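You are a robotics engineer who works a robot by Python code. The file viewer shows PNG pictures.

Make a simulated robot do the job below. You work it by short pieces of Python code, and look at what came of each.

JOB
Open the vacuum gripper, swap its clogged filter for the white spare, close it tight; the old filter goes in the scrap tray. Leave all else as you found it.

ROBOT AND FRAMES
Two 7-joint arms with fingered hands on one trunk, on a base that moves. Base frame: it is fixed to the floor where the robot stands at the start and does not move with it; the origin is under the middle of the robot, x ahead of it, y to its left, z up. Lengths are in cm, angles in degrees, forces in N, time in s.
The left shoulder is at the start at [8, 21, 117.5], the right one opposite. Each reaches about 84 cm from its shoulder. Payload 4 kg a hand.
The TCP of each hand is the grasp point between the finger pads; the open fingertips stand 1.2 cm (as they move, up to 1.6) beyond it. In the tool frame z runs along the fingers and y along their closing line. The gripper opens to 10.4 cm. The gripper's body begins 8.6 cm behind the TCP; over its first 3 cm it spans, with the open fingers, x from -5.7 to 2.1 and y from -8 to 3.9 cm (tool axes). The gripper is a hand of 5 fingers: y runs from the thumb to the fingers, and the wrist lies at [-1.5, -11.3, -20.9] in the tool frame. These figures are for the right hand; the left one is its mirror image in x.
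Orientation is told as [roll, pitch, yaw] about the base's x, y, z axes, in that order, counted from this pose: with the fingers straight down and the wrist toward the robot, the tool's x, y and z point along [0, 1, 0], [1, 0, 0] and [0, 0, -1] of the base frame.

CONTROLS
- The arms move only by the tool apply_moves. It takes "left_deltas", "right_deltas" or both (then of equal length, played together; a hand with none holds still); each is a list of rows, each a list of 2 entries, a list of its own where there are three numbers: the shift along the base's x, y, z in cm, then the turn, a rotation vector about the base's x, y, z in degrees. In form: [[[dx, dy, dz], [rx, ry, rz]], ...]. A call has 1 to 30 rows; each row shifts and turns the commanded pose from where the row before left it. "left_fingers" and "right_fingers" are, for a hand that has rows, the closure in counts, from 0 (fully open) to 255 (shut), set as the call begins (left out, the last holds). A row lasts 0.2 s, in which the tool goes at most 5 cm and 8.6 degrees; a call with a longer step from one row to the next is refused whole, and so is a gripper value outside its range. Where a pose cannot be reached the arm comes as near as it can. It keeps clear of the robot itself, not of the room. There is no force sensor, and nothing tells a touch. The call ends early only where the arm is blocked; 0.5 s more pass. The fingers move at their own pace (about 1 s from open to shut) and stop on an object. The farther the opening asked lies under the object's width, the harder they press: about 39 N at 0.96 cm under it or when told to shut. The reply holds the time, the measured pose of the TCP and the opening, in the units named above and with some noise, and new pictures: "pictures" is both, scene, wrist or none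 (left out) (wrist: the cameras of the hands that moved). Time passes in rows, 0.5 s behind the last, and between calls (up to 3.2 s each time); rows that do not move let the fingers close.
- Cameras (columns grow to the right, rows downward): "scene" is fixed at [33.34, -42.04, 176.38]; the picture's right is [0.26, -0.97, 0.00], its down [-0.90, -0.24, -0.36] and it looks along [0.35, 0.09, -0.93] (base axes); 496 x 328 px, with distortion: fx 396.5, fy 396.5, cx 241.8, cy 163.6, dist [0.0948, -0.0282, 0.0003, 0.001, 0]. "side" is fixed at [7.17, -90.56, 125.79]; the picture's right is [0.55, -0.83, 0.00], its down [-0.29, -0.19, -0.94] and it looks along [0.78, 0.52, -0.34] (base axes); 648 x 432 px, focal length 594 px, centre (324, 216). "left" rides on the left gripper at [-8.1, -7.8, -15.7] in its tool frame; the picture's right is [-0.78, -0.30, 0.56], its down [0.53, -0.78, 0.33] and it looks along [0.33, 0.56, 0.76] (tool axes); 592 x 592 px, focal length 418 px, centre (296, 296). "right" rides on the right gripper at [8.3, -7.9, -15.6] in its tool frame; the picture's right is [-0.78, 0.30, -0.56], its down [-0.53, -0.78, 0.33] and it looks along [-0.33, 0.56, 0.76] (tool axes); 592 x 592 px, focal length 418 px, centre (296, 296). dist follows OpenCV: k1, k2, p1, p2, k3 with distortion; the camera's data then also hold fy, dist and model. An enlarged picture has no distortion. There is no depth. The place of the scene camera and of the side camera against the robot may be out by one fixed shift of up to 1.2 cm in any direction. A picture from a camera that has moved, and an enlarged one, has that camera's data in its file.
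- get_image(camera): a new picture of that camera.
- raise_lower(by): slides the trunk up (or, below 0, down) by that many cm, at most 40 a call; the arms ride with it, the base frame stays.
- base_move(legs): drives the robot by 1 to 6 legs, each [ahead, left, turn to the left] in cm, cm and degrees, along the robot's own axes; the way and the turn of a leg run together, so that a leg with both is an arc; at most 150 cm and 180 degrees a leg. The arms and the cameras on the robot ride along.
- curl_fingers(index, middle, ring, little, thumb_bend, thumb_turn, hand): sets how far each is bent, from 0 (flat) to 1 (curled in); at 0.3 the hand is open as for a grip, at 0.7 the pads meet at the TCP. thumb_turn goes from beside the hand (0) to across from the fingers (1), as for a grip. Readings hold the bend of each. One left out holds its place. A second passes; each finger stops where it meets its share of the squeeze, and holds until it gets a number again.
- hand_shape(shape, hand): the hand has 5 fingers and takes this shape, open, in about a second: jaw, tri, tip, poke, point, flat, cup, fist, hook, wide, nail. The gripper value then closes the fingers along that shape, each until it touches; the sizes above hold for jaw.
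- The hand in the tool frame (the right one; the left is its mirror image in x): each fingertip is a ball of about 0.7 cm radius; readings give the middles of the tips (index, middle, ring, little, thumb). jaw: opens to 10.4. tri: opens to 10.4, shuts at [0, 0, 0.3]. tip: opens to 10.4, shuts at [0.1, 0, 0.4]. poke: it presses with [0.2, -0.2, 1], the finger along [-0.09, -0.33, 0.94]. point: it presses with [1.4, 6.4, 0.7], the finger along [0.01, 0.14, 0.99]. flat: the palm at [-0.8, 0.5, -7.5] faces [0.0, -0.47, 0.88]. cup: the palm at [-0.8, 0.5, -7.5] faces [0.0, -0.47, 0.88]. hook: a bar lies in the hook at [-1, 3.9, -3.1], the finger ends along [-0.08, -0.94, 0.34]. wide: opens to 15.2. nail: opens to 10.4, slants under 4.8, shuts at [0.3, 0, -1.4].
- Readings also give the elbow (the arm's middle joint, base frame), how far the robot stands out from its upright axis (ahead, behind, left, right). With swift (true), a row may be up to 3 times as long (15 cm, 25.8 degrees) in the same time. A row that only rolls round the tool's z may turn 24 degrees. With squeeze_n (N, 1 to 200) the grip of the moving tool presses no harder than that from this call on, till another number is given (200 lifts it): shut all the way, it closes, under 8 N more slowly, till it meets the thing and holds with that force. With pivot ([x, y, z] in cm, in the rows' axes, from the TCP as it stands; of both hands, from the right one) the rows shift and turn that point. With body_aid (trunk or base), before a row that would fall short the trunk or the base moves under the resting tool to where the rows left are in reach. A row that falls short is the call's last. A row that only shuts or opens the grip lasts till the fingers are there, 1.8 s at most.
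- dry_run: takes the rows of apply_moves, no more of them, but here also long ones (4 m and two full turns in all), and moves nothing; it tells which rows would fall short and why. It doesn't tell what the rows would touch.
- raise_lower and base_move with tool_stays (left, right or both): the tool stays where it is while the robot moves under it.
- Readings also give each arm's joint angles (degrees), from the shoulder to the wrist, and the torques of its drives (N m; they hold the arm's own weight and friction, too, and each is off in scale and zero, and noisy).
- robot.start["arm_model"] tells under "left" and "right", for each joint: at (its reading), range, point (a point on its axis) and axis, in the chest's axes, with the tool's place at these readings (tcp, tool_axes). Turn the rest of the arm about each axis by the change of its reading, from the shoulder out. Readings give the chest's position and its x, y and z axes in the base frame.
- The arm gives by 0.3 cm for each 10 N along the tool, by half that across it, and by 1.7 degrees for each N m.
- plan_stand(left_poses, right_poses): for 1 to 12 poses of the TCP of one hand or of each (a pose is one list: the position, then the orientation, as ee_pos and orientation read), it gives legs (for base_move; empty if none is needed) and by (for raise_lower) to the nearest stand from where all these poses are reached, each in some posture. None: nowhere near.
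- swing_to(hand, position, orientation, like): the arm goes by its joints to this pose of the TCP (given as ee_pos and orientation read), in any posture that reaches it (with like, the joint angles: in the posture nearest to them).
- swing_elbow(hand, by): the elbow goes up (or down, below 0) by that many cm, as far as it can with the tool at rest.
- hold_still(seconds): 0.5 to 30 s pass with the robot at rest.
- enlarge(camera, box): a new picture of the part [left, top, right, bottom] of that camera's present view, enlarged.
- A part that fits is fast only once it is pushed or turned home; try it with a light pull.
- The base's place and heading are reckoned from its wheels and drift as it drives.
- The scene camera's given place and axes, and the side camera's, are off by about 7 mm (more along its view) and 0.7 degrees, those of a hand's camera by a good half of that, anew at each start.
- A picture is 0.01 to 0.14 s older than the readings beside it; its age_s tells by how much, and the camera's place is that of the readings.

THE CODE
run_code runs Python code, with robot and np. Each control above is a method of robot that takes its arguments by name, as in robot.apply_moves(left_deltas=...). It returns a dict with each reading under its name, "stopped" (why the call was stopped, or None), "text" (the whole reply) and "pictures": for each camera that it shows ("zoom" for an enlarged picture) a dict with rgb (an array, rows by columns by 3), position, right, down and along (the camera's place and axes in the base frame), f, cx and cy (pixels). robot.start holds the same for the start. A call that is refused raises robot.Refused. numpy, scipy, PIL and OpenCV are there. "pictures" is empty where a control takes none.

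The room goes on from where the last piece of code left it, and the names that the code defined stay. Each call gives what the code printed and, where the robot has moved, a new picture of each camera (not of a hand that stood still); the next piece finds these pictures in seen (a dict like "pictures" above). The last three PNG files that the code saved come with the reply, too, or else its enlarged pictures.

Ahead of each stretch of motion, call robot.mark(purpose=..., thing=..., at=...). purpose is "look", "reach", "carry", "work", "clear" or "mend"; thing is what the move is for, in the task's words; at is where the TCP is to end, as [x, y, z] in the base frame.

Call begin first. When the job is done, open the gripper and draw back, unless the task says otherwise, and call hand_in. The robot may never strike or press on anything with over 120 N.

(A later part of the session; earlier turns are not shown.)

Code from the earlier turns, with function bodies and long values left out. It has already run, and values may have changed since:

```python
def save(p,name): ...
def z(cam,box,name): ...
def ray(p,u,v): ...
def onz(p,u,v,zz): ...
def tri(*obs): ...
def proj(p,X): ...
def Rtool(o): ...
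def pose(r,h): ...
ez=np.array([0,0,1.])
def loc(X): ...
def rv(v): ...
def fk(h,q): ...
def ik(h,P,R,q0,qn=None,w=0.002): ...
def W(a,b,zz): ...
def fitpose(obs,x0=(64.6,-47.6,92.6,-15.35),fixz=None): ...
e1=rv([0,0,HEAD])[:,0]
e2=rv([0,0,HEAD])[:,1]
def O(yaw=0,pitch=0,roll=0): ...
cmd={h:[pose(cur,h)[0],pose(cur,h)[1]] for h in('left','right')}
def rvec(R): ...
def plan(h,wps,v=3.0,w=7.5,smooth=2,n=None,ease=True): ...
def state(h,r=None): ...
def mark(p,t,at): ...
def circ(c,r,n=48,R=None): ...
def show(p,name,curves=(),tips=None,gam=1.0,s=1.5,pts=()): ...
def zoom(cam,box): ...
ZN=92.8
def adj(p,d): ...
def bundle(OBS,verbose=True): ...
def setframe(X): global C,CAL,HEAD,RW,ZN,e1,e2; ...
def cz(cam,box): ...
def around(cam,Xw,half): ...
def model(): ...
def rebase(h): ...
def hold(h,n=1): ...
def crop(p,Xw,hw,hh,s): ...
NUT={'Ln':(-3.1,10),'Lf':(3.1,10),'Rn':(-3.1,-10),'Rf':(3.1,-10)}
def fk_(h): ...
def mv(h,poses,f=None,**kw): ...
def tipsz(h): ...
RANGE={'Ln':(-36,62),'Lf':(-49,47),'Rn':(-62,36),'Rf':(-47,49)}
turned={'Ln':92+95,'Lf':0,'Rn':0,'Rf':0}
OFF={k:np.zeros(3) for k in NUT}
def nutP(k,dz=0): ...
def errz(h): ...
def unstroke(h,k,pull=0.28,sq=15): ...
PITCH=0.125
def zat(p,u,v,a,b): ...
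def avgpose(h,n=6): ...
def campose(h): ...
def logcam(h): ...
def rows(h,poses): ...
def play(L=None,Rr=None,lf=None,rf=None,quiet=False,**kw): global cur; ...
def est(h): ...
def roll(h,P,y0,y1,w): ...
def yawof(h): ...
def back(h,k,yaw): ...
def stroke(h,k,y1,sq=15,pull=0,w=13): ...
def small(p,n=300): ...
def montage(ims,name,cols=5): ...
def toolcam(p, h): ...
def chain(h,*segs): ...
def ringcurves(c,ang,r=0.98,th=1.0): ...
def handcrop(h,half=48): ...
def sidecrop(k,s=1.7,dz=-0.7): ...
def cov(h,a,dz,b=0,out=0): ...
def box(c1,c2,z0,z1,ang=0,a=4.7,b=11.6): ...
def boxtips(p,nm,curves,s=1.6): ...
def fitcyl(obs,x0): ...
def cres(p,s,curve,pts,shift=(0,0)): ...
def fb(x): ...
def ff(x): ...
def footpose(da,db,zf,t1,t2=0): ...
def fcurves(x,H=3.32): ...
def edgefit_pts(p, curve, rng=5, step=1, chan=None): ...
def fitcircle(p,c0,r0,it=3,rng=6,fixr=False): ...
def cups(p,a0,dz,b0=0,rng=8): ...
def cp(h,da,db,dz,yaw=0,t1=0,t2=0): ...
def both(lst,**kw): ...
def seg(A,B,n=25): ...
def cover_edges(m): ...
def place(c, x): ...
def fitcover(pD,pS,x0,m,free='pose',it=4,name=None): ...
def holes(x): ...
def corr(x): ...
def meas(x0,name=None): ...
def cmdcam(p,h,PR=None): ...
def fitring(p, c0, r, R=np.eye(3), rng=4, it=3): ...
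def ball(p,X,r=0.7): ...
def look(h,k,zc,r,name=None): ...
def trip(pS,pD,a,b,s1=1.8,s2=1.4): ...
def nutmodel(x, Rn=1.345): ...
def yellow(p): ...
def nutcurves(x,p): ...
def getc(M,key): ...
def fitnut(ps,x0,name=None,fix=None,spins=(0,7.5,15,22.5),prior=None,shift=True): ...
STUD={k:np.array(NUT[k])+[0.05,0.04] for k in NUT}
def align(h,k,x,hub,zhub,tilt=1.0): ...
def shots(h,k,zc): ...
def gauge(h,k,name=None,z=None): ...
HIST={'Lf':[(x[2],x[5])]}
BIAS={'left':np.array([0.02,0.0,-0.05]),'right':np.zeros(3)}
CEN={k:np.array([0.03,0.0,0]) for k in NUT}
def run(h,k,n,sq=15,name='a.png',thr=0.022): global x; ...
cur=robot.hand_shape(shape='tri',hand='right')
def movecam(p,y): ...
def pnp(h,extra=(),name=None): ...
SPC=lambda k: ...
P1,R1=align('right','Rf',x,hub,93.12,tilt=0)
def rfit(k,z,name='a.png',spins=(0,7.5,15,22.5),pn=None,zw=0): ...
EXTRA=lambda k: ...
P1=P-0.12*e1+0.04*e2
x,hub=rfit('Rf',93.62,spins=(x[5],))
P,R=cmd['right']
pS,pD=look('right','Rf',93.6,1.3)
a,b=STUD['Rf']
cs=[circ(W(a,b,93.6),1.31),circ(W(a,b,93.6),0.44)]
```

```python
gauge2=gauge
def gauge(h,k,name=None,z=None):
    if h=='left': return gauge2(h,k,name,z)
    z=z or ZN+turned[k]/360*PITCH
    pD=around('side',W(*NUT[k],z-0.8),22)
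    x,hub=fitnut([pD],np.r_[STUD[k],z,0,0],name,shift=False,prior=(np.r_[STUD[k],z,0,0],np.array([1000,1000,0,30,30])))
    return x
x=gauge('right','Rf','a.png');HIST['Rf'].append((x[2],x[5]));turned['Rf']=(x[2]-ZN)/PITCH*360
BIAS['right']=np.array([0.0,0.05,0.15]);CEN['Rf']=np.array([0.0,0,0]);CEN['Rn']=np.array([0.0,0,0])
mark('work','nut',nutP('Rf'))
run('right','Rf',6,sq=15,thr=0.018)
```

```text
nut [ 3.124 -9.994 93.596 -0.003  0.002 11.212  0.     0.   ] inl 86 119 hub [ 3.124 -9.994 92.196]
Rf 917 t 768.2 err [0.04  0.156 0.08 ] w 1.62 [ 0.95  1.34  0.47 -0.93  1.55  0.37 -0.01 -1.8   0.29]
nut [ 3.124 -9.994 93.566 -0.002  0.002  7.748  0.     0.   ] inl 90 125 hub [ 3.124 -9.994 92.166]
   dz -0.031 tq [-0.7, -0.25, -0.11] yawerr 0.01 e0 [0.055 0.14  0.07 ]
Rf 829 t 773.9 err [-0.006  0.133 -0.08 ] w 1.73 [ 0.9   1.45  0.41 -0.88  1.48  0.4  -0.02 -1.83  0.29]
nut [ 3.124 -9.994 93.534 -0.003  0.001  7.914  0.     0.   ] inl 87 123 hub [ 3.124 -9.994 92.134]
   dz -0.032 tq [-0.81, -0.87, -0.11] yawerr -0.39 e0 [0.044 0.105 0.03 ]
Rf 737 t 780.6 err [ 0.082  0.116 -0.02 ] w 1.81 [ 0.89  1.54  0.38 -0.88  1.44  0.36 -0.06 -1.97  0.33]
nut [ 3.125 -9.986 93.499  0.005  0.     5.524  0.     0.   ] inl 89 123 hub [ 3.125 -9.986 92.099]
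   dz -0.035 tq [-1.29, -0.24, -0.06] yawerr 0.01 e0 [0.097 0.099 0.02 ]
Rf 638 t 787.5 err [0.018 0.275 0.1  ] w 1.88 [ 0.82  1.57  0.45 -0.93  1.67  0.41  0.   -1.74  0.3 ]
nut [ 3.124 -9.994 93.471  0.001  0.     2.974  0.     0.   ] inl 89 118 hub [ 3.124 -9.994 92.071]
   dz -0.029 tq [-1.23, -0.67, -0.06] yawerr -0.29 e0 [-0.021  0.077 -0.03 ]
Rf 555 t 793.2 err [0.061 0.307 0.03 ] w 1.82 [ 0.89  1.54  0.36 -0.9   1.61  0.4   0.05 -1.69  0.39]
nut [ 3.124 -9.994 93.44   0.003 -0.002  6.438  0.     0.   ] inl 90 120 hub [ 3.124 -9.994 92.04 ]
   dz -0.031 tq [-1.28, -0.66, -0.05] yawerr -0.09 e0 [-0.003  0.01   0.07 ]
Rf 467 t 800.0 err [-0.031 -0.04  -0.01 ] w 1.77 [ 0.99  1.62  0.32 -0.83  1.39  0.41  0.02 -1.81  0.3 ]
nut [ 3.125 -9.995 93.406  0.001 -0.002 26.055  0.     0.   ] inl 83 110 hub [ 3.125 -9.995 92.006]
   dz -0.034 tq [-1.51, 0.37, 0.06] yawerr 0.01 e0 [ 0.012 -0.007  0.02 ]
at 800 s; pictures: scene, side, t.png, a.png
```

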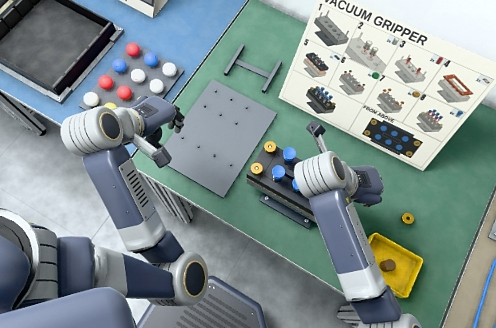

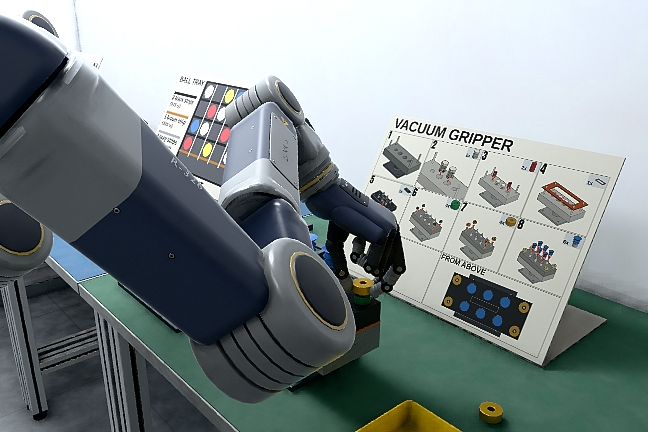

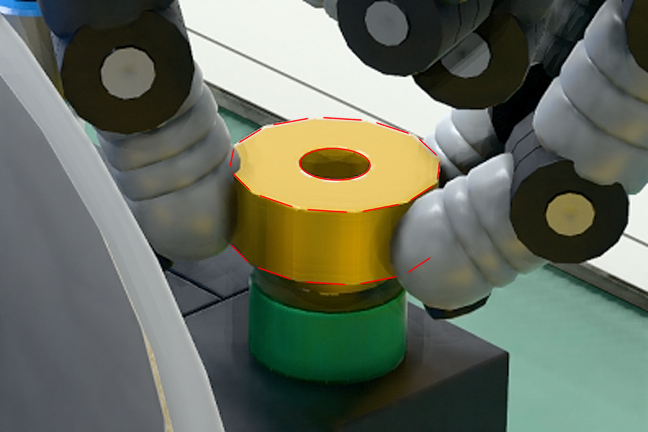

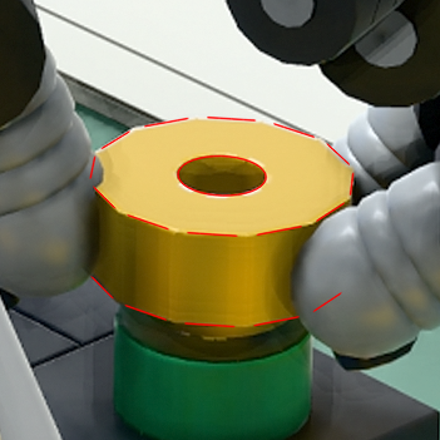

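```python
run('right','Rf',6,sq=15,thr=0.018)
print(cur['right_elbow'],state('right'))
```

```text
Rf 369 t 807.0 err [-0.04   0.145  0.03 ] w 1.77 [ 0.95  1.55  0.41 -0.84  1.47  0.35 -0.11 -1.64  0.3 ]
nut [ 3.116 -9.995 93.376  0.004  0.001 -7.694  0.     0.   ] inl 89 113 hub [ 3.116 -9.995 91.976]
   dz -0.029 tq [-0.8, -0.24, 0.02] yawerr 0.01 e0 [0.009 0.117 0.04 ]
Rf 284 t 813.2 err [-0.072  0.073  0.06 ] w 1.81 [ 0.79  1.66  0.35 -0.92  1.39  0.41 -0.12 -1.68  0.25]
nut [ 3.115 -9.995 93.344  0.003  0.001 19.664  0.     0.   ] inl 86 111 hub [ 3.115 -9.995 91.944]
   dz -0.032 tq [-0.81, 0.72, 0.07] yawerr 0.01 e0 [ 0.013 -0.048  0.1  ]
Rf 191 t 819.9 err [-0.051 -0.118  0.11 ] w 1.74 [ 0.92  1.45  0.38 -0.92  1.33  0.36 -0.13 -1.77  0.24]
nut [ 3.125 -9.982 93.305  0.002  0.003 17.962  0.     0.   ] inl 78 107 hub [ 3.125 -9.982 91.905]
   dz -0.04 tq [-0.71, 0.26, 0.06] yawerr -0.19 e0 [ 0.113 -0.072  0.14 ]
Rf 77 t 826.1 err [-0.152 -0.052 -0.03 ] w 1.49 [ 0.87  1.53  0.49 -0.86  1.4   0.41 -0.1  -1.71  0.35]
nut [ 3.125 -9.995 93.279  0.004  0.003 18.11   0.     0.   ] inl 70 101 hub [ 3.124 -9.994 91.879]
   dz -0.026 tq [-0.81, 0.4, 0.0] yawerr -0.19 e0 [0.065 0.028 0.16 ]
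Rf 3 t 832.4 err [-0.082  0.071  0.07 ] w 1.7 [ 0.84  1.71  0.38 -1.04  1.45  0.29 -0.06 -1.75  0.3 ]
nut [ 3.125 -9.995 93.247  0.002  0.005 17.189  0.     0.   ] inl 66 90 hub [ 3.124 -9.995 91.847]
   dz -0.032 tq [-1.57, 0.39, 0.12] yawerr -0.19 e0 [0.009 0.044 0.09 ]
Rf -90 t 838.2 err [-0.104  0.075  0.02 ] w 1.85 [ 0.81  1.69  0.37 -0.81  1.51  0.25  0.04 -1.68  0.24]
nut [ 3.125 -9.995 93.206 -0.005  0.006 16.337  0.     0.   ] inl 34 55 hub [ 3.125 -9.995 91.806]
   dz -0.041 tq [-1.5, 0.09, 0.06] yawerr -0.09 e0 [-0.049  0.101  0.14 ]
[36.21, -68.98, 106.26] right t=838.2 loc=[ 2.958 -9.945 93.02 ] rpy=[  0.1     0.    -47.089] err=[-0.104  0.075  0.02 ] rerr=[ 0.072 -0.075 -0.087] w=1.85 q=[20.0, 46.0, -69.7, 87.7, 5.6, -107.1, 91.6]
at 838 s; pictures: scene, side, t.png, a.png
```

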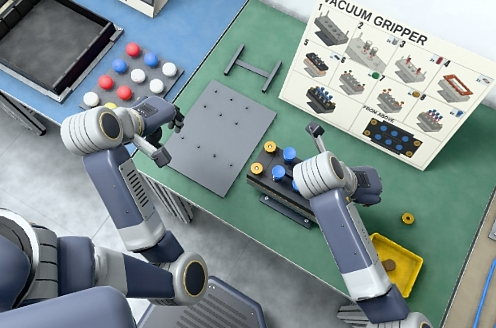

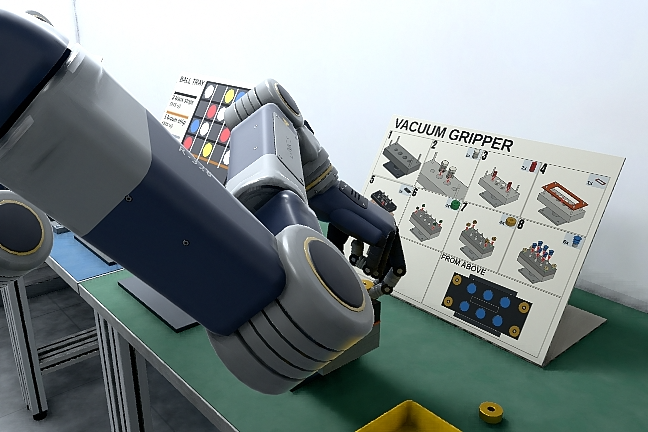

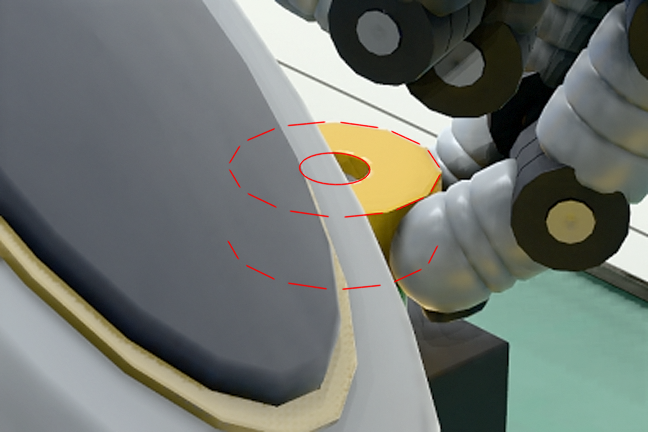

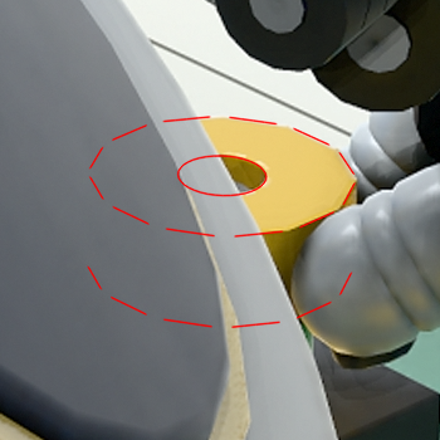

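```python
def hspin(h,k,z,name='a.png'):
    pz=zoom(h,[222,322,342,442] if h=='right' else [248,313,368,433]);p=cmdcam(pz,h)
    c=loc(onz(p,296,290,z))
    best=None
    xx,hh=fitnut([p],np.r_[c,0,0],name,shift=False,prior=(np.r_[0,0,z,0,0],np.array([0,0,30,10,10])))
    return xx
def laststroke(h,k,sq=21):
    a,b=RANGE[k];OFF[k]=CEN[k]-BIAS[h]
    back(h,k,b);s0=hspin(h,k,ZN+turned[k]/360*PITCH,'b.png');stroke(h,k,a,sq=sq);turned[k]=max(turned[k],-230);s1=hspin(h,k,ZN+turned[k]/360*PITCH)
    print('spin',s0[5]%30,s1[5]%30,'turned mod 30',(s0[5]-s1[5])%30,'tq',cur[h+'_joint torques'][4:])
turned['Rf']=-80
laststroke('right','Rf');laststroke('right','Rf')
pD=around('side',W(*NUT['Rf'],92.4),22);show(pD,'c.png',[circ(W(*STUD['Rf'],93.17),1.31)],s=1.2)
```

```text
nut [  2.991 -10.008  93.245  -0.018  -0.025  14.427   0.      0.   ] inl 24 43 hub [  2.992 -10.008  91.845]
Rf -176 t 844.6 err [-0.179 -0.029  0.04 ] w 1.55 [ 0.96  1.64  0.42 -1.03  1.32  0.3  -0.07 -1.68  0.28]
nut [ 3.096 -9.982 93.19   0.012 -0.003 22.956  0.     0.   ] inl 28 48 hub [ 3.096 -9.982 91.79 ]
spin 14.426927808120816 22.95621123116579 turned mod 30 21.470716576955027 tq [-1.5, 0.23, 0.11]
nut [ 2.987 -9.953 93.213  0.006  0.008  7.997  0.     0.   ] inl 32 59 hub [ 2.987 -9.953 91.813]
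Rf -272 t 850.4 err [-0.156  0.04   0.07 ] w 1.36 [ 1.07  1.36  0.34 -0.92  1.35  0.29 -0.8  -1.57  0.13]
nut [ 3.167 -9.98  93.184 -0.004 -0.005 15.097  0.     0.   ] inl 29 63 hub [ 3.167 -9.981 91.784]
spin 7.997465679558274 15.09739957090424 turned mod 30 22.900066108654034 tq [-0.94, 0.23, 0.33]
at 850 s; pictures: scene, right, side, t.png, a.png, c.png
```

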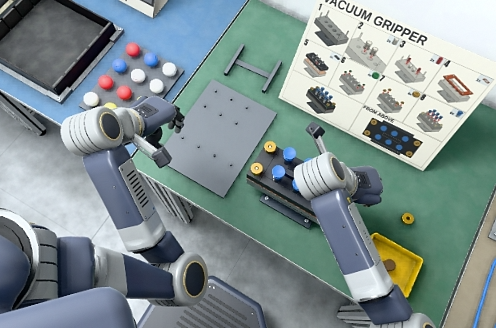

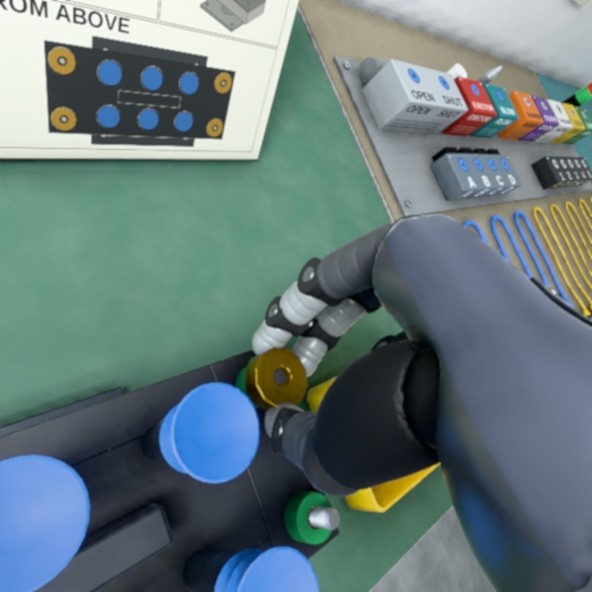

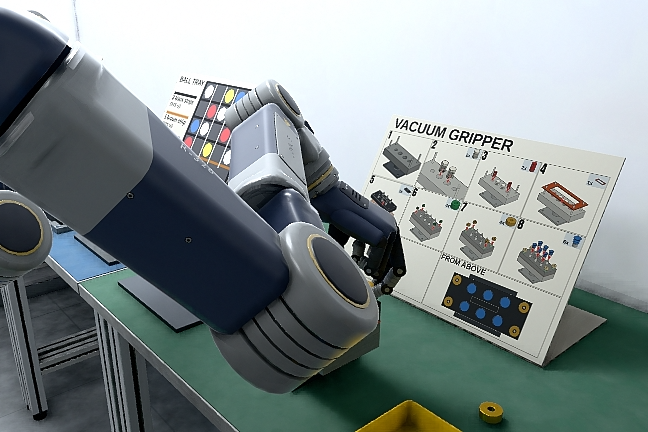

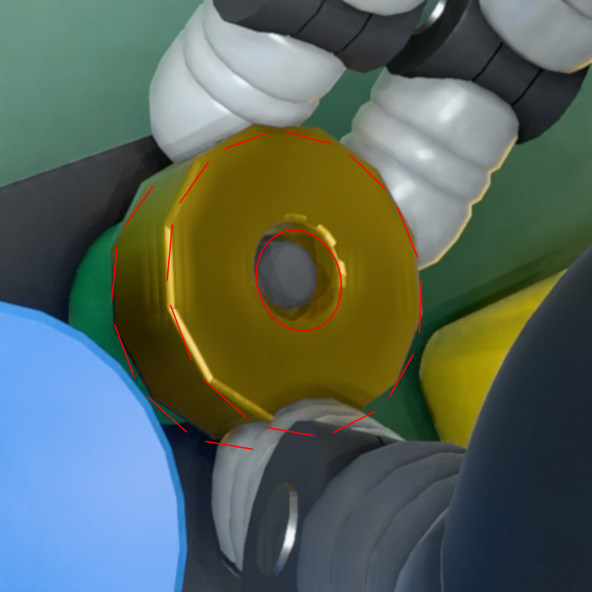

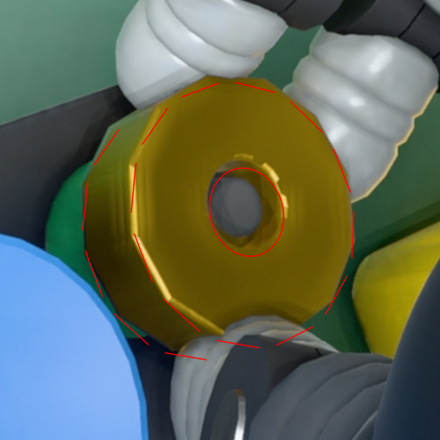

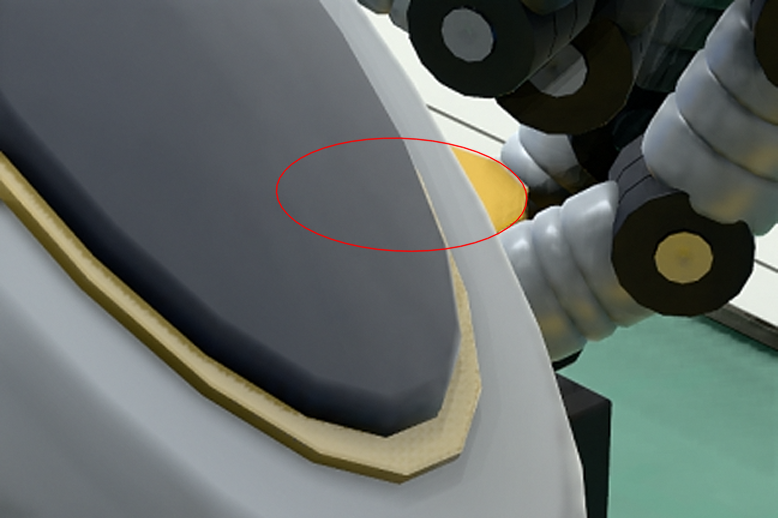

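```python
def hspin(h,k,z,name='a.png'):
    pz=zoom(h,[222,322,342,442]);p=cmdcam(pz,h);best=None
    import io,contextlib
    for du,dv in [(0,0),(-14,0),(14,0),(0,-14),(0,14),(14,-14),(-14,-14),(14,14),(-14,14),(28,0),(0,-28)]:
        c=loc(onz(p,298+du,280+dv,z));buf=io.StringIO()
        with contextlib.redirect_stdout(buf):
            xx,hh=fitnut([p],np.r_[c,0,0],None,shift=False,prior=(np.r_[0,0,z,0,0],np.array([0,0,10,10,10])))
        sc=int(buf.getvalue().split('inl')[1].split()[0])
        if best is None or sc>best[0]: best=(sc,xx)
        if sc>75: break
    xx,hh=fitnut([p],best[1],name,shift=False,spins=(best[1][5],),prior=(np.r_[0,0,z,0,0],np.array([0,0,10,10,10])))
    return xx
s=hspin('right','Rf',93.17)
```

```text
nut [  3.244 -10.005  93.165  -0.817   1.204  23.925   0.      0.   ] inl 73 113 hub [  3.215 -10.025  91.765]
at 850 s; pictures: t.png, a.png
```

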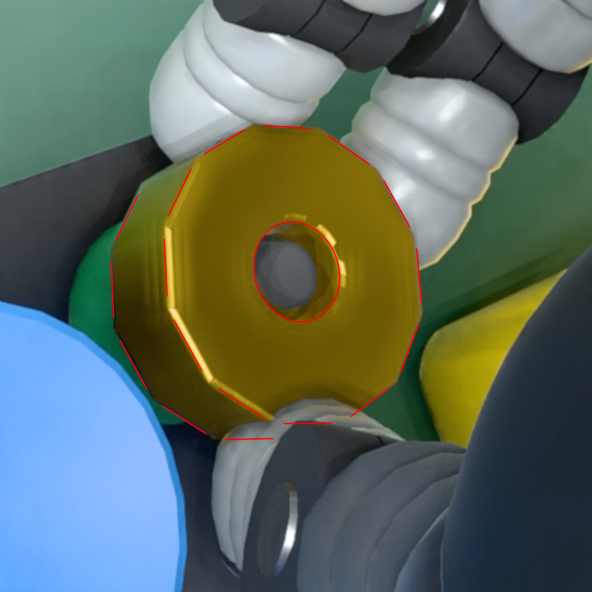

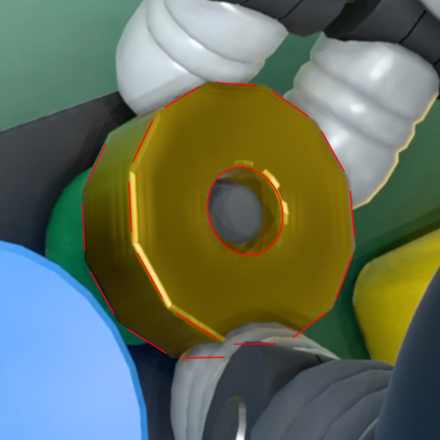

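```python
P,R=cmd['right']
mark('clear','nut',P+3*ez)
mv('right',hold('right')+[(P+z*ez,R) for z in (0.6,1.8)],166,quiet=True)
R5=O(20);tg=W(8.65,-26.05,81.23)
mark('reach','nut',tg)
ps=chain('right',([(P+3.6*ez,R),(W(6.5,-20,94.5),O(-12)),(tg+3*ez,R5)],dict(v=3.0,w=7.2,ease=False)),([(tg,R5)],dict(v=1.1,n=4)))
print(np.array([loc(p) for p,_ in ps]))
mv('right',ps)
s=hspin('right',None,81.31,'a.png');print(loc(tg))
pS,pD=look('right','Rf',93.2,1.3)
xx,hh=fitnut([pS,pD],np.r_[STUD['Rf'],93.17,0,0],'b.png',shift=False,prior=(np.r_[STUD['Rf'],93.2,0,0],np.array([100,100,0,10,10])))
```

```text
[[  3.529 -11.328  96.085]
 [  4.205 -13.303  95.856]
 [  4.882 -15.278  95.472]
 [  5.54  -17.193  94.901]
 [  6.162 -18.995  94.02 ]
 [  6.73  -20.63   92.678]
 [  7.24  -22.077  90.82 ]
 [  7.717 -23.425  88.687]
 [  8.184 -24.737  86.458]
 [  8.65  -26.05   84.23 ]
 [  8.65  -26.05   83.649]
 [  8.65  -26.05   82.682]
 [  8.65  -26.05   81.714]
 [  8.65  -26.05   81.23 ]]
right t=855.5 loc=[  8.566 -26.075  81.24 ] rpy=[-0.1   -0.1   20.011] err=[-0.087 -0.024  0.01 ] rerr=[-0.056 -0.125  0.013] w=3.56 q=[58.0, 48.9, -85.0, 65.4, 58.5, -41.0, -13.8]
nut [  8.627 -25.879  81.43    0.019  -0.028  31.08    0.      0.   ] inl 73 99 hub [  8.627 -25.878  80.03 ]
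[  8.65 -26.05  81.23]
nut [  3.117 -10.013  93.204  -0.005  -0.805  -6.3     0.      0.   ] inl 144 187 hub [  3.136 -10.013  91.804]
at 855 s; pictures: scene, right, side, a.png, t.png, b.png
```

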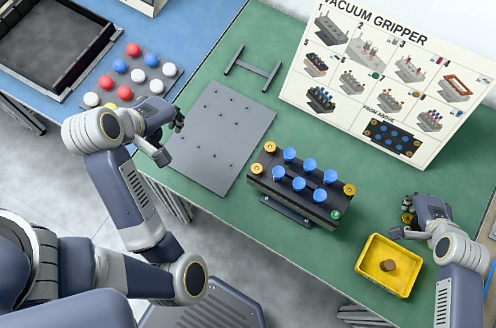

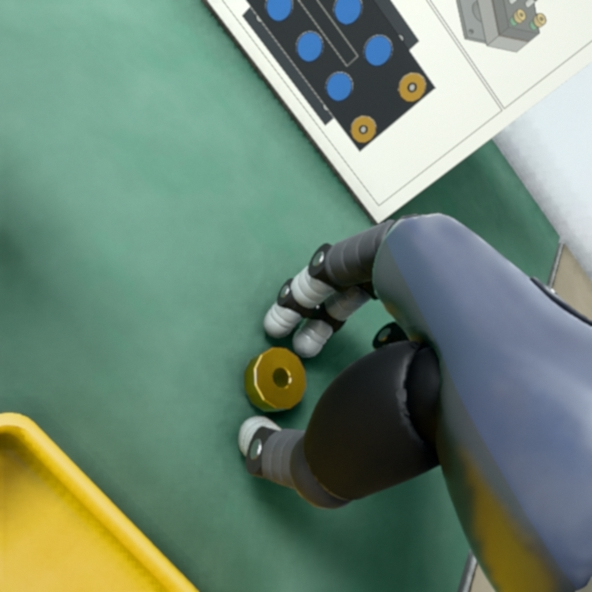

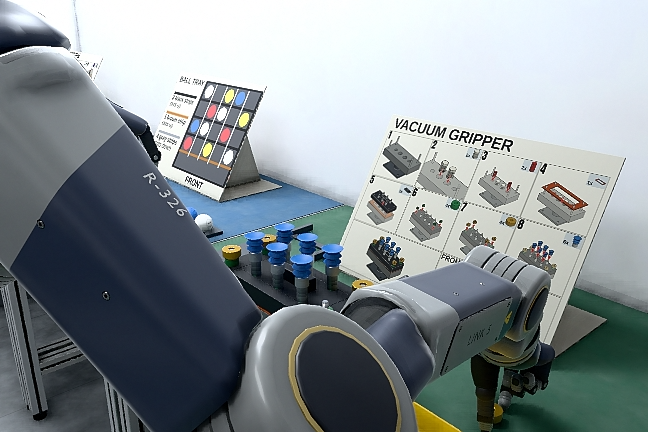

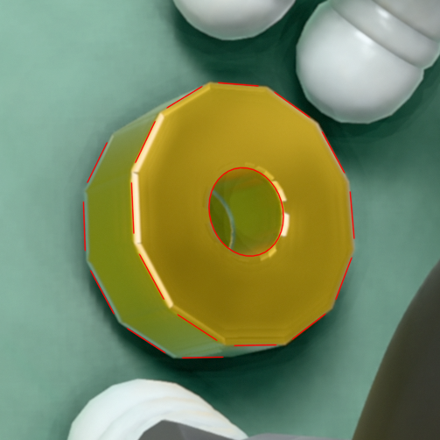

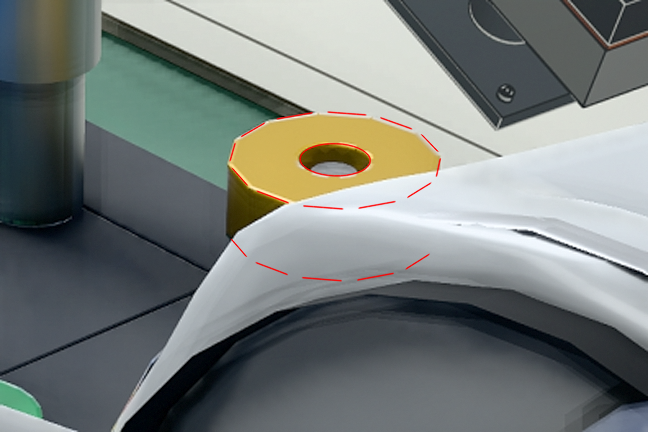

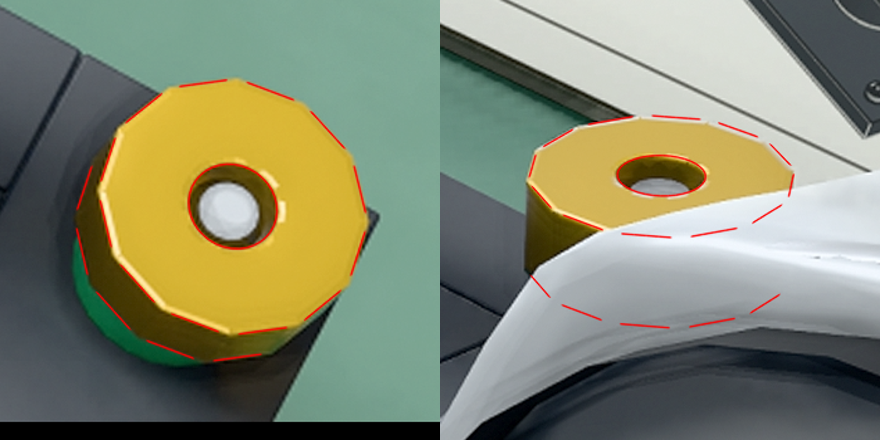

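```python
mv('right',hold('right',3),255,squeeze_n=15,quiet=True)
P,R=cmd['right']
k='Rn';R1=O(35);tg=W(*STUD[k],94.6)-R1@np.array([0.0,0.12,0])
mark('carry','nut',tg)
ps=plan('right',[(P+5*ez,R),(W(3,-19,95.5),O(30)),(tg+1.9*ez,R1),(tg,R1)],v=2.6)
print(np.array([loc(p) for p,_ in ps]))
mv('right',ps);print(tipsz('right'))
ps=shots('right',k,94.5)
EXTRA=lambda k:[]
y=pnp('right',SPC('Rn'),'b.png');ph=movecam(ps[2],y);ph['hand']=False
a,b=STUD[k];cs=[circ(W(a,b,94.85),1.31),circ(W(a,b,94.85),0.44),circ(W(a,b,91.78),0.98),circ(W(a,b,93.0),0.29)]
show(ps[0],'c.png',cs,s=1.8);show(ph,'a.png',cs,s=1.2,gam=0.8)
```

```text
[[  8.653 -26.051  82.303]
 [  8.608 -25.995  84.32 ]
 [  8.094 -25.354  86.536]
 [  7.212 -24.255  88.449]
 [  6.218 -23.014  90.223]
 [  5.177 -21.715  91.93 ]
 [  4.054 -20.272  93.455]
 [  2.847 -18.667  94.713]
 [  1.542 -16.857  95.518]
 [  0.201 -14.943  95.953]
 [ -1.148 -12.988  96.149]
 [ -2.5   -11.03   96.142]
 [ -3.173 -10.054  95.315]
 [ -3.173 -10.054  94.6  ]]
right t=860.2 loc=[-3.104 -9.967 94.66 ] rpy=[ 0.1    0.1   35.211] err=[0.068 0.091 0.06 ] rerr=[0.027 0.143 0.213] w=1.81 q=[60.8, 52.7, -91.8, 109.3, 46.3, -63.9, 12.4]
[ 0.9   1.47  0.43 -0.78  1.48  0.37  0.04 -1.8   0.22]
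pnp [ 0.019 -0.089 -0.053 -0.211  0.164  0.102] 0.36
at 860 s; pictures: scene, right, side, b.png, c.png, a.png
```

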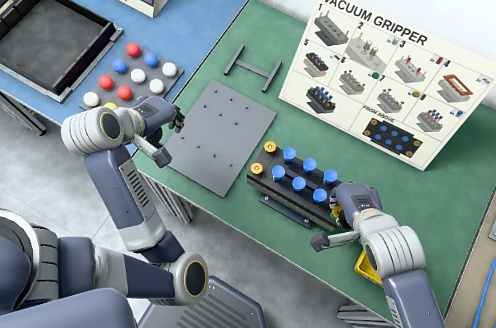

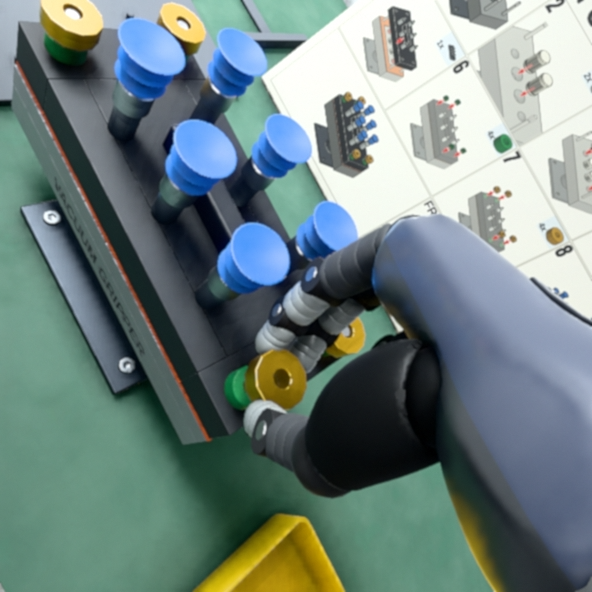

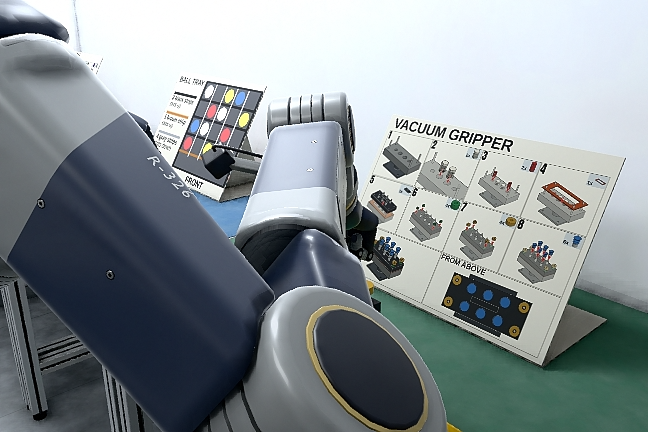

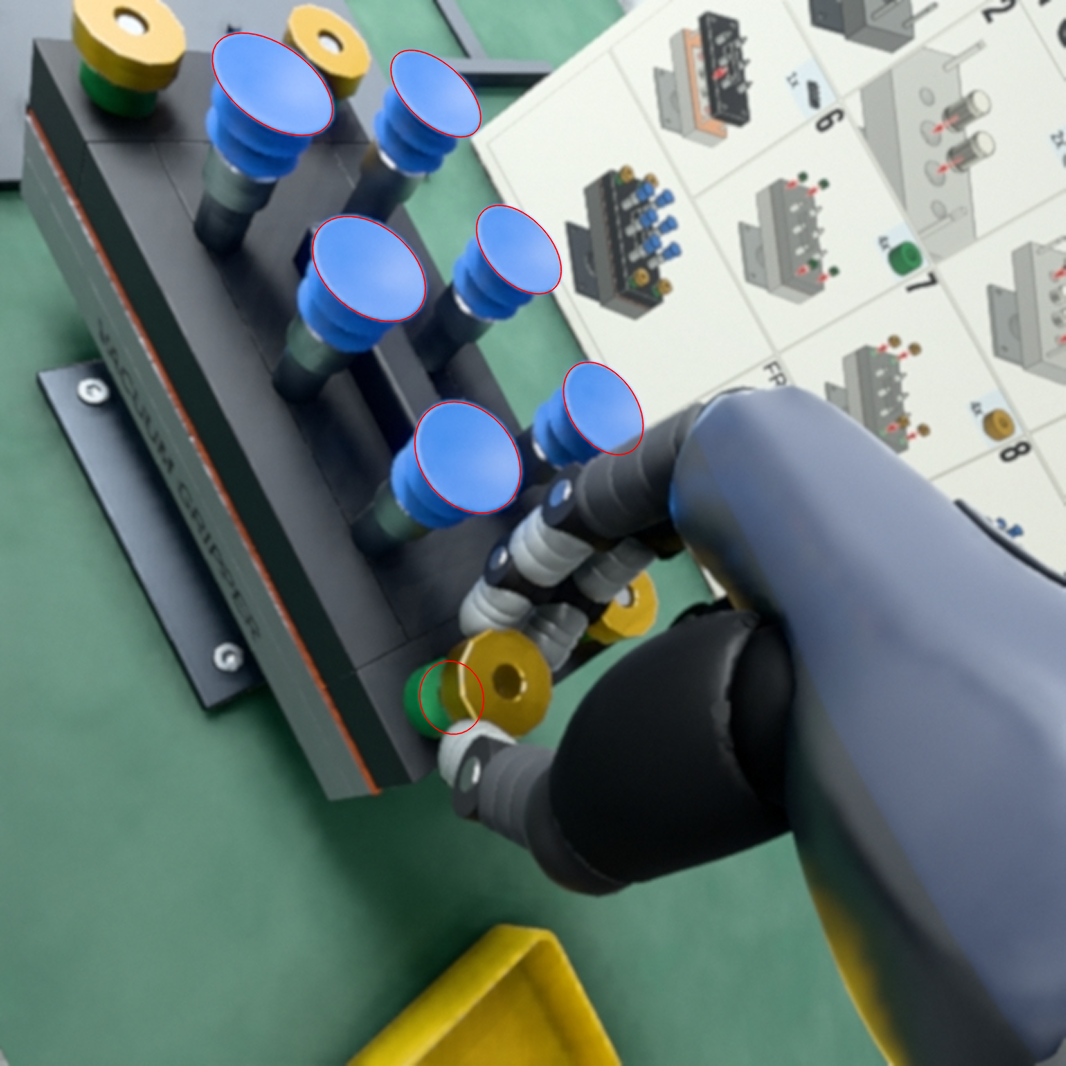

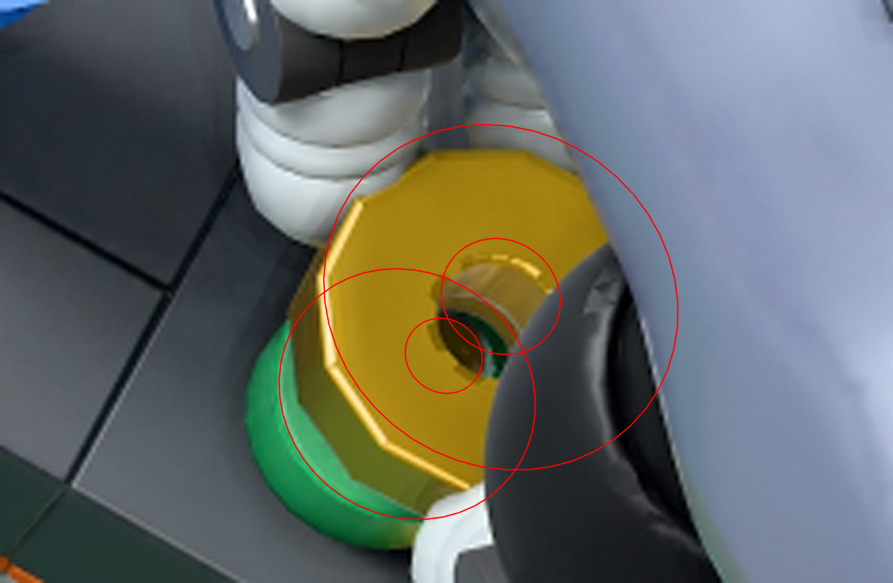

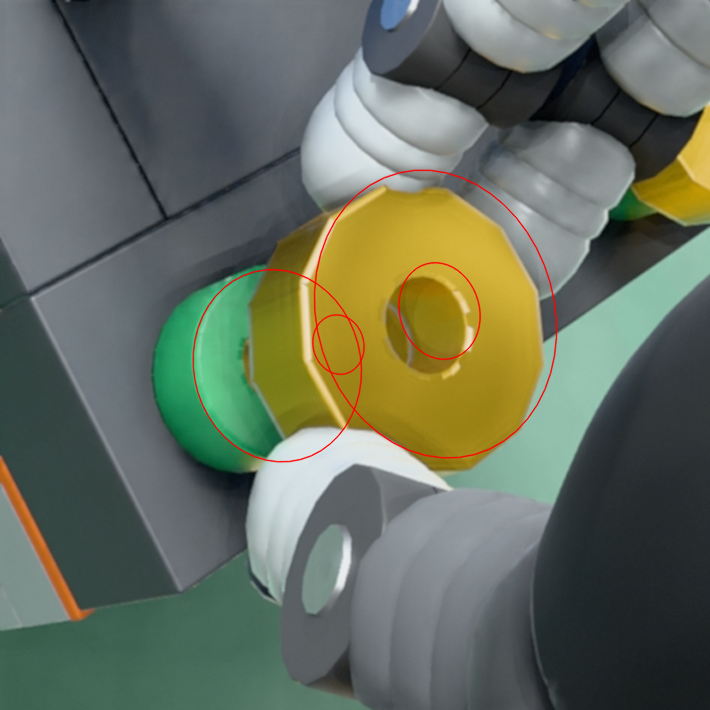

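```python
X,e=tri((ps[0],498/1.8,319/1.8),(ph,427/1.2,326/1.2));print(loc(X),e)
x,hub=fitnut([ps[0],ph],np.r_[loc(X),0,0],'a.png',shift=False)
x2,hub2=fitnut([ps[0],ph],np.r_[loc(X),0,0],None,shift=False,prior=(np.r_[0,0,94.68,0,0],np.array([0,0,300,0,0])))
```

```text
[ -3.204 -10.06   94.743] [0.0, 0.0]
nut [ -3.206 -10.041  94.735  -0.3     0.565 -13.677   0.      0.   ] inl 124 167 hub [ -3.22  -10.048  93.335]
nut [ -3.205 -10.041  94.732  -0.291   0.555 -13.606   0.      0.   ] inl 128 174 hub [ -3.218 -10.048  93.332]
at 860 s; pictures: t.png, a.png
```

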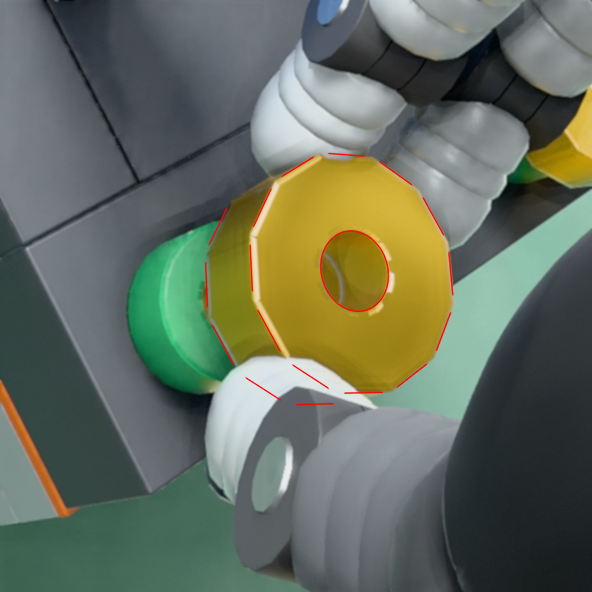

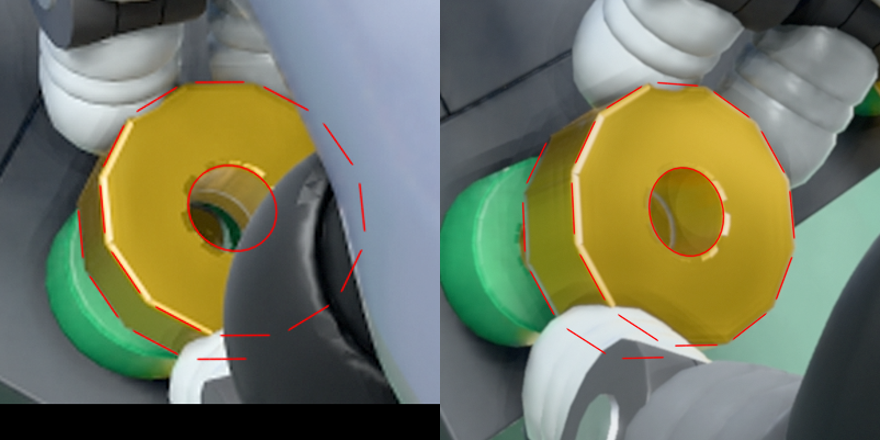

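```python
P,R=cmd['right'];P1=P+0.11*e1+0.06*e2-0.2*ez
mv('right',[(P1,R),(P1,R)])
EXTRA=lambda k:SPC('Rn')
x,hub=rfit('Rn',94.5,spins=(x[5],))
```

```text
right t=860.7 loc=[-3.036 -9.875 94.43 ] rpy=[ 0.1    0.2   35.211] err=[0.029 0.122 0.03 ] rerr=[-0.031  0.225  0.213] w=1.81 q=[60.5, 52.5, -91.8, 108.8, 46.2, -63.7, 12.3]
pnp [ 0.061 -0.09  -0.058 -0.217  0.182  0.101] 0.43
nut [ -3.083  -9.976  94.578  -0.773   0.904 -13.746   0.      0.   ] inl 122 169 hub [-3.105 -9.995 93.178]
at 861 s; pictures: scene, side, t.png, a.png
```

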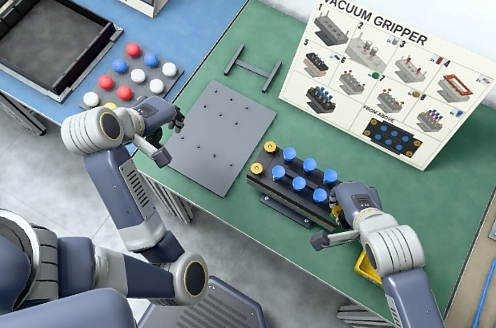

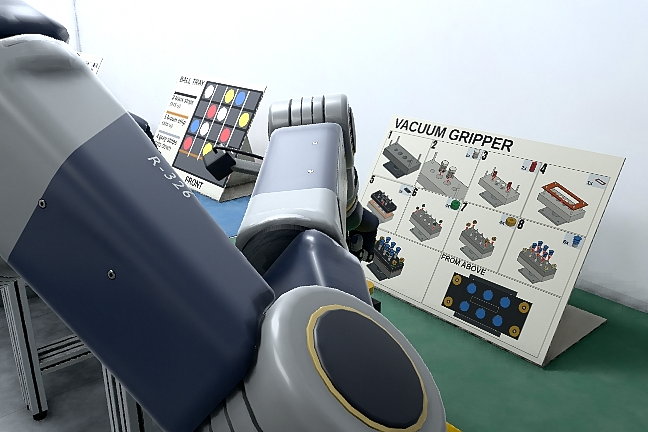

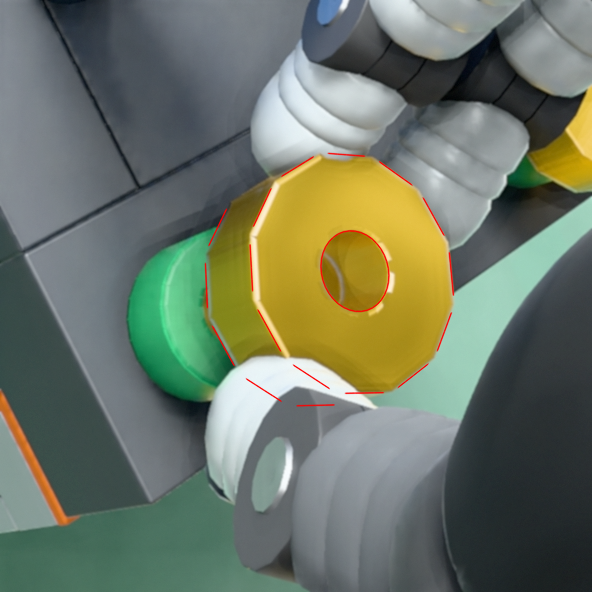

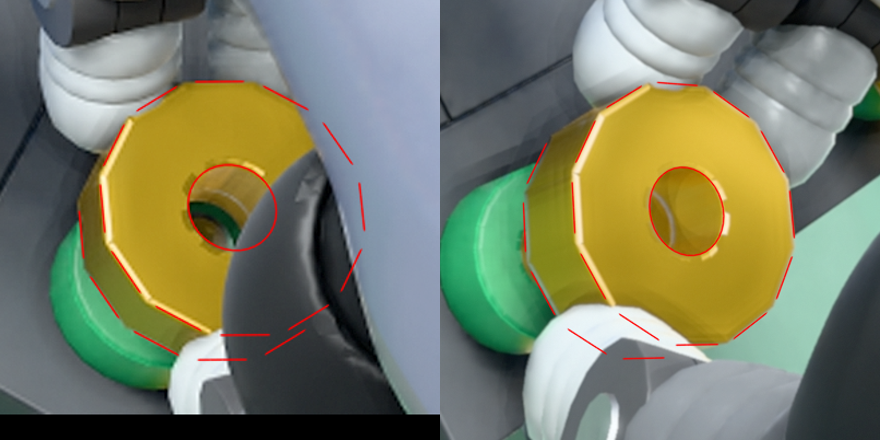

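```python
P,R=cmd['right']
mark('work','nut',P-1.0*ez)
mv('right',[(P-z*ez,R) for z in (0.2,0.45,0.75,1.02)]);print(tipsz('right'))
x,hub=rfit('Rn',93.65,spins=(x[5],))
```

```text
right t=862.0 loc=[-3.128 -9.88  93.42 ] rpy=[ 0.1    0.1   35.111] err=[-0.063  0.117  0.04 ] rerr=[0.027 0.143 0.113] w=1.82 q=[61.2, 51.5, -93.0, 108.1, 45.1, -62.4, 11.7]
[ 0.89  1.47  0.32 -0.78  1.48  0.37  0.02 -1.91  0.23]
pnp [ 0.046 -0.068  0.099 -0.101  0.     0.106] 0.33
nut [ -3.097  -9.981  93.715   0.016  -0.467 -12.795   0.      0.   ] inl 117 174 hub [-3.086 -9.981 92.315]
at 862 s; pictures: scene, right, side, t.png, a.png
```

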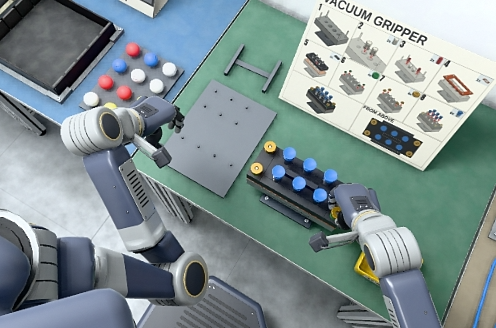

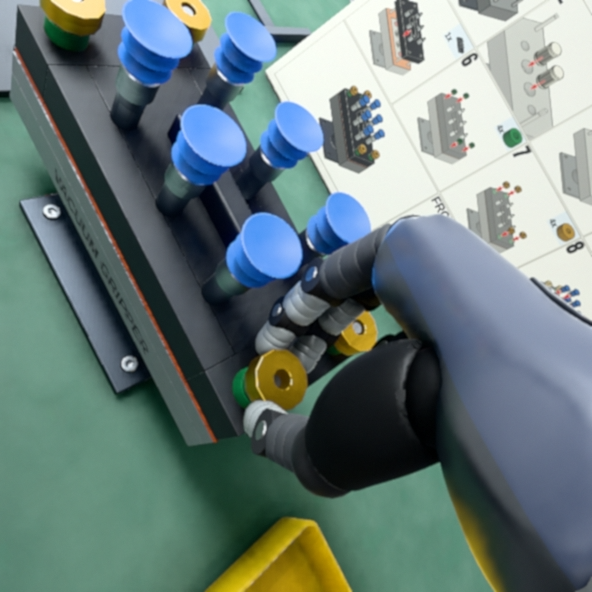

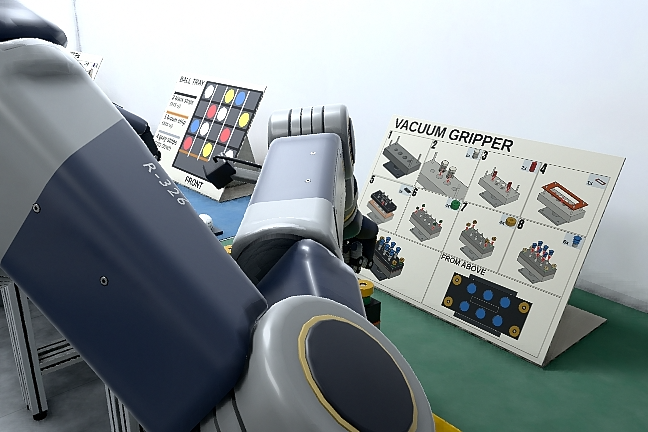

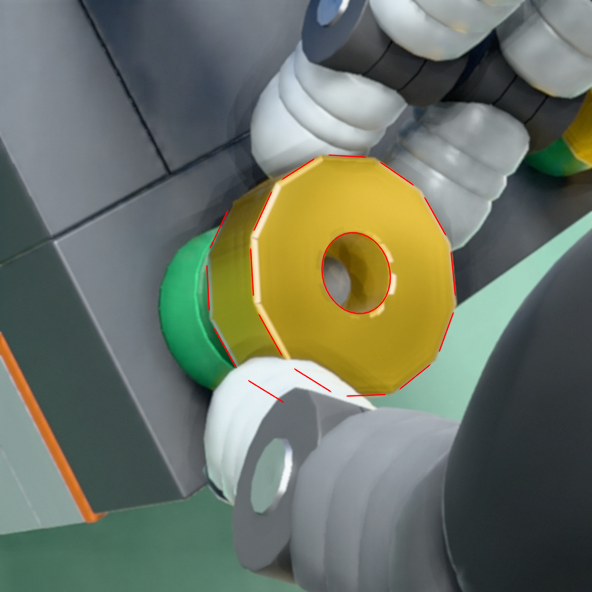

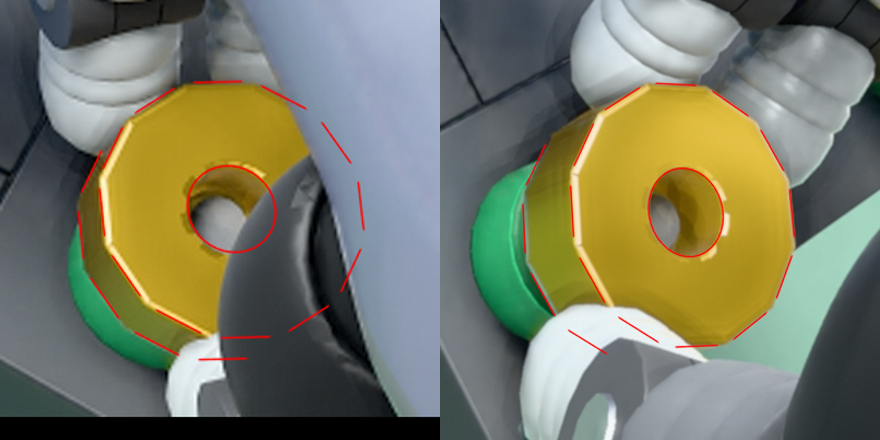

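```python
turned['Rn']=(93.63-ZN)/PITCH*360;SPIN=[x[5]%30]
P,R=cmd['right'];mv('right',roll('right',P,35,-62,13));turned['Rn']-=97
pS,pD=look('right','Rn',93.6,1.3);a,b=STUD['Rn'];cs=[circ(W(a,b,93.6),1.31),circ(W(a,b,93.6),0.44)]
show(pD,'c.png',cs,s=1.2,gam=0.6)
s=hspin('right','Rn',93.55);SPIN.append(s[5]%30);print(SPIN)
```

```text
right t=864.7 loc=[-3.16  -9.951 93.44 ] rpy=[ -0.1    -0.2   -61.889] err=[-0.096  0.046  0.06 ] rerr=[-0.22  -0.009  0.113] w=1.79 q=[-17.0, 23.8, -15.7, 93.9, -34.6, -115.2, 78.2]
nut [ -2.981 -10.095  93.576  -0.012   0.032  16.05    0.      0.   ] inl 81 106 hub [ -2.982 -10.095  92.176]
[np.float64(17.204751121723113), np.float64(16.04998646499265)]
at 865 s; pictures: scene, right, side, c.png, t.png, a.png
```

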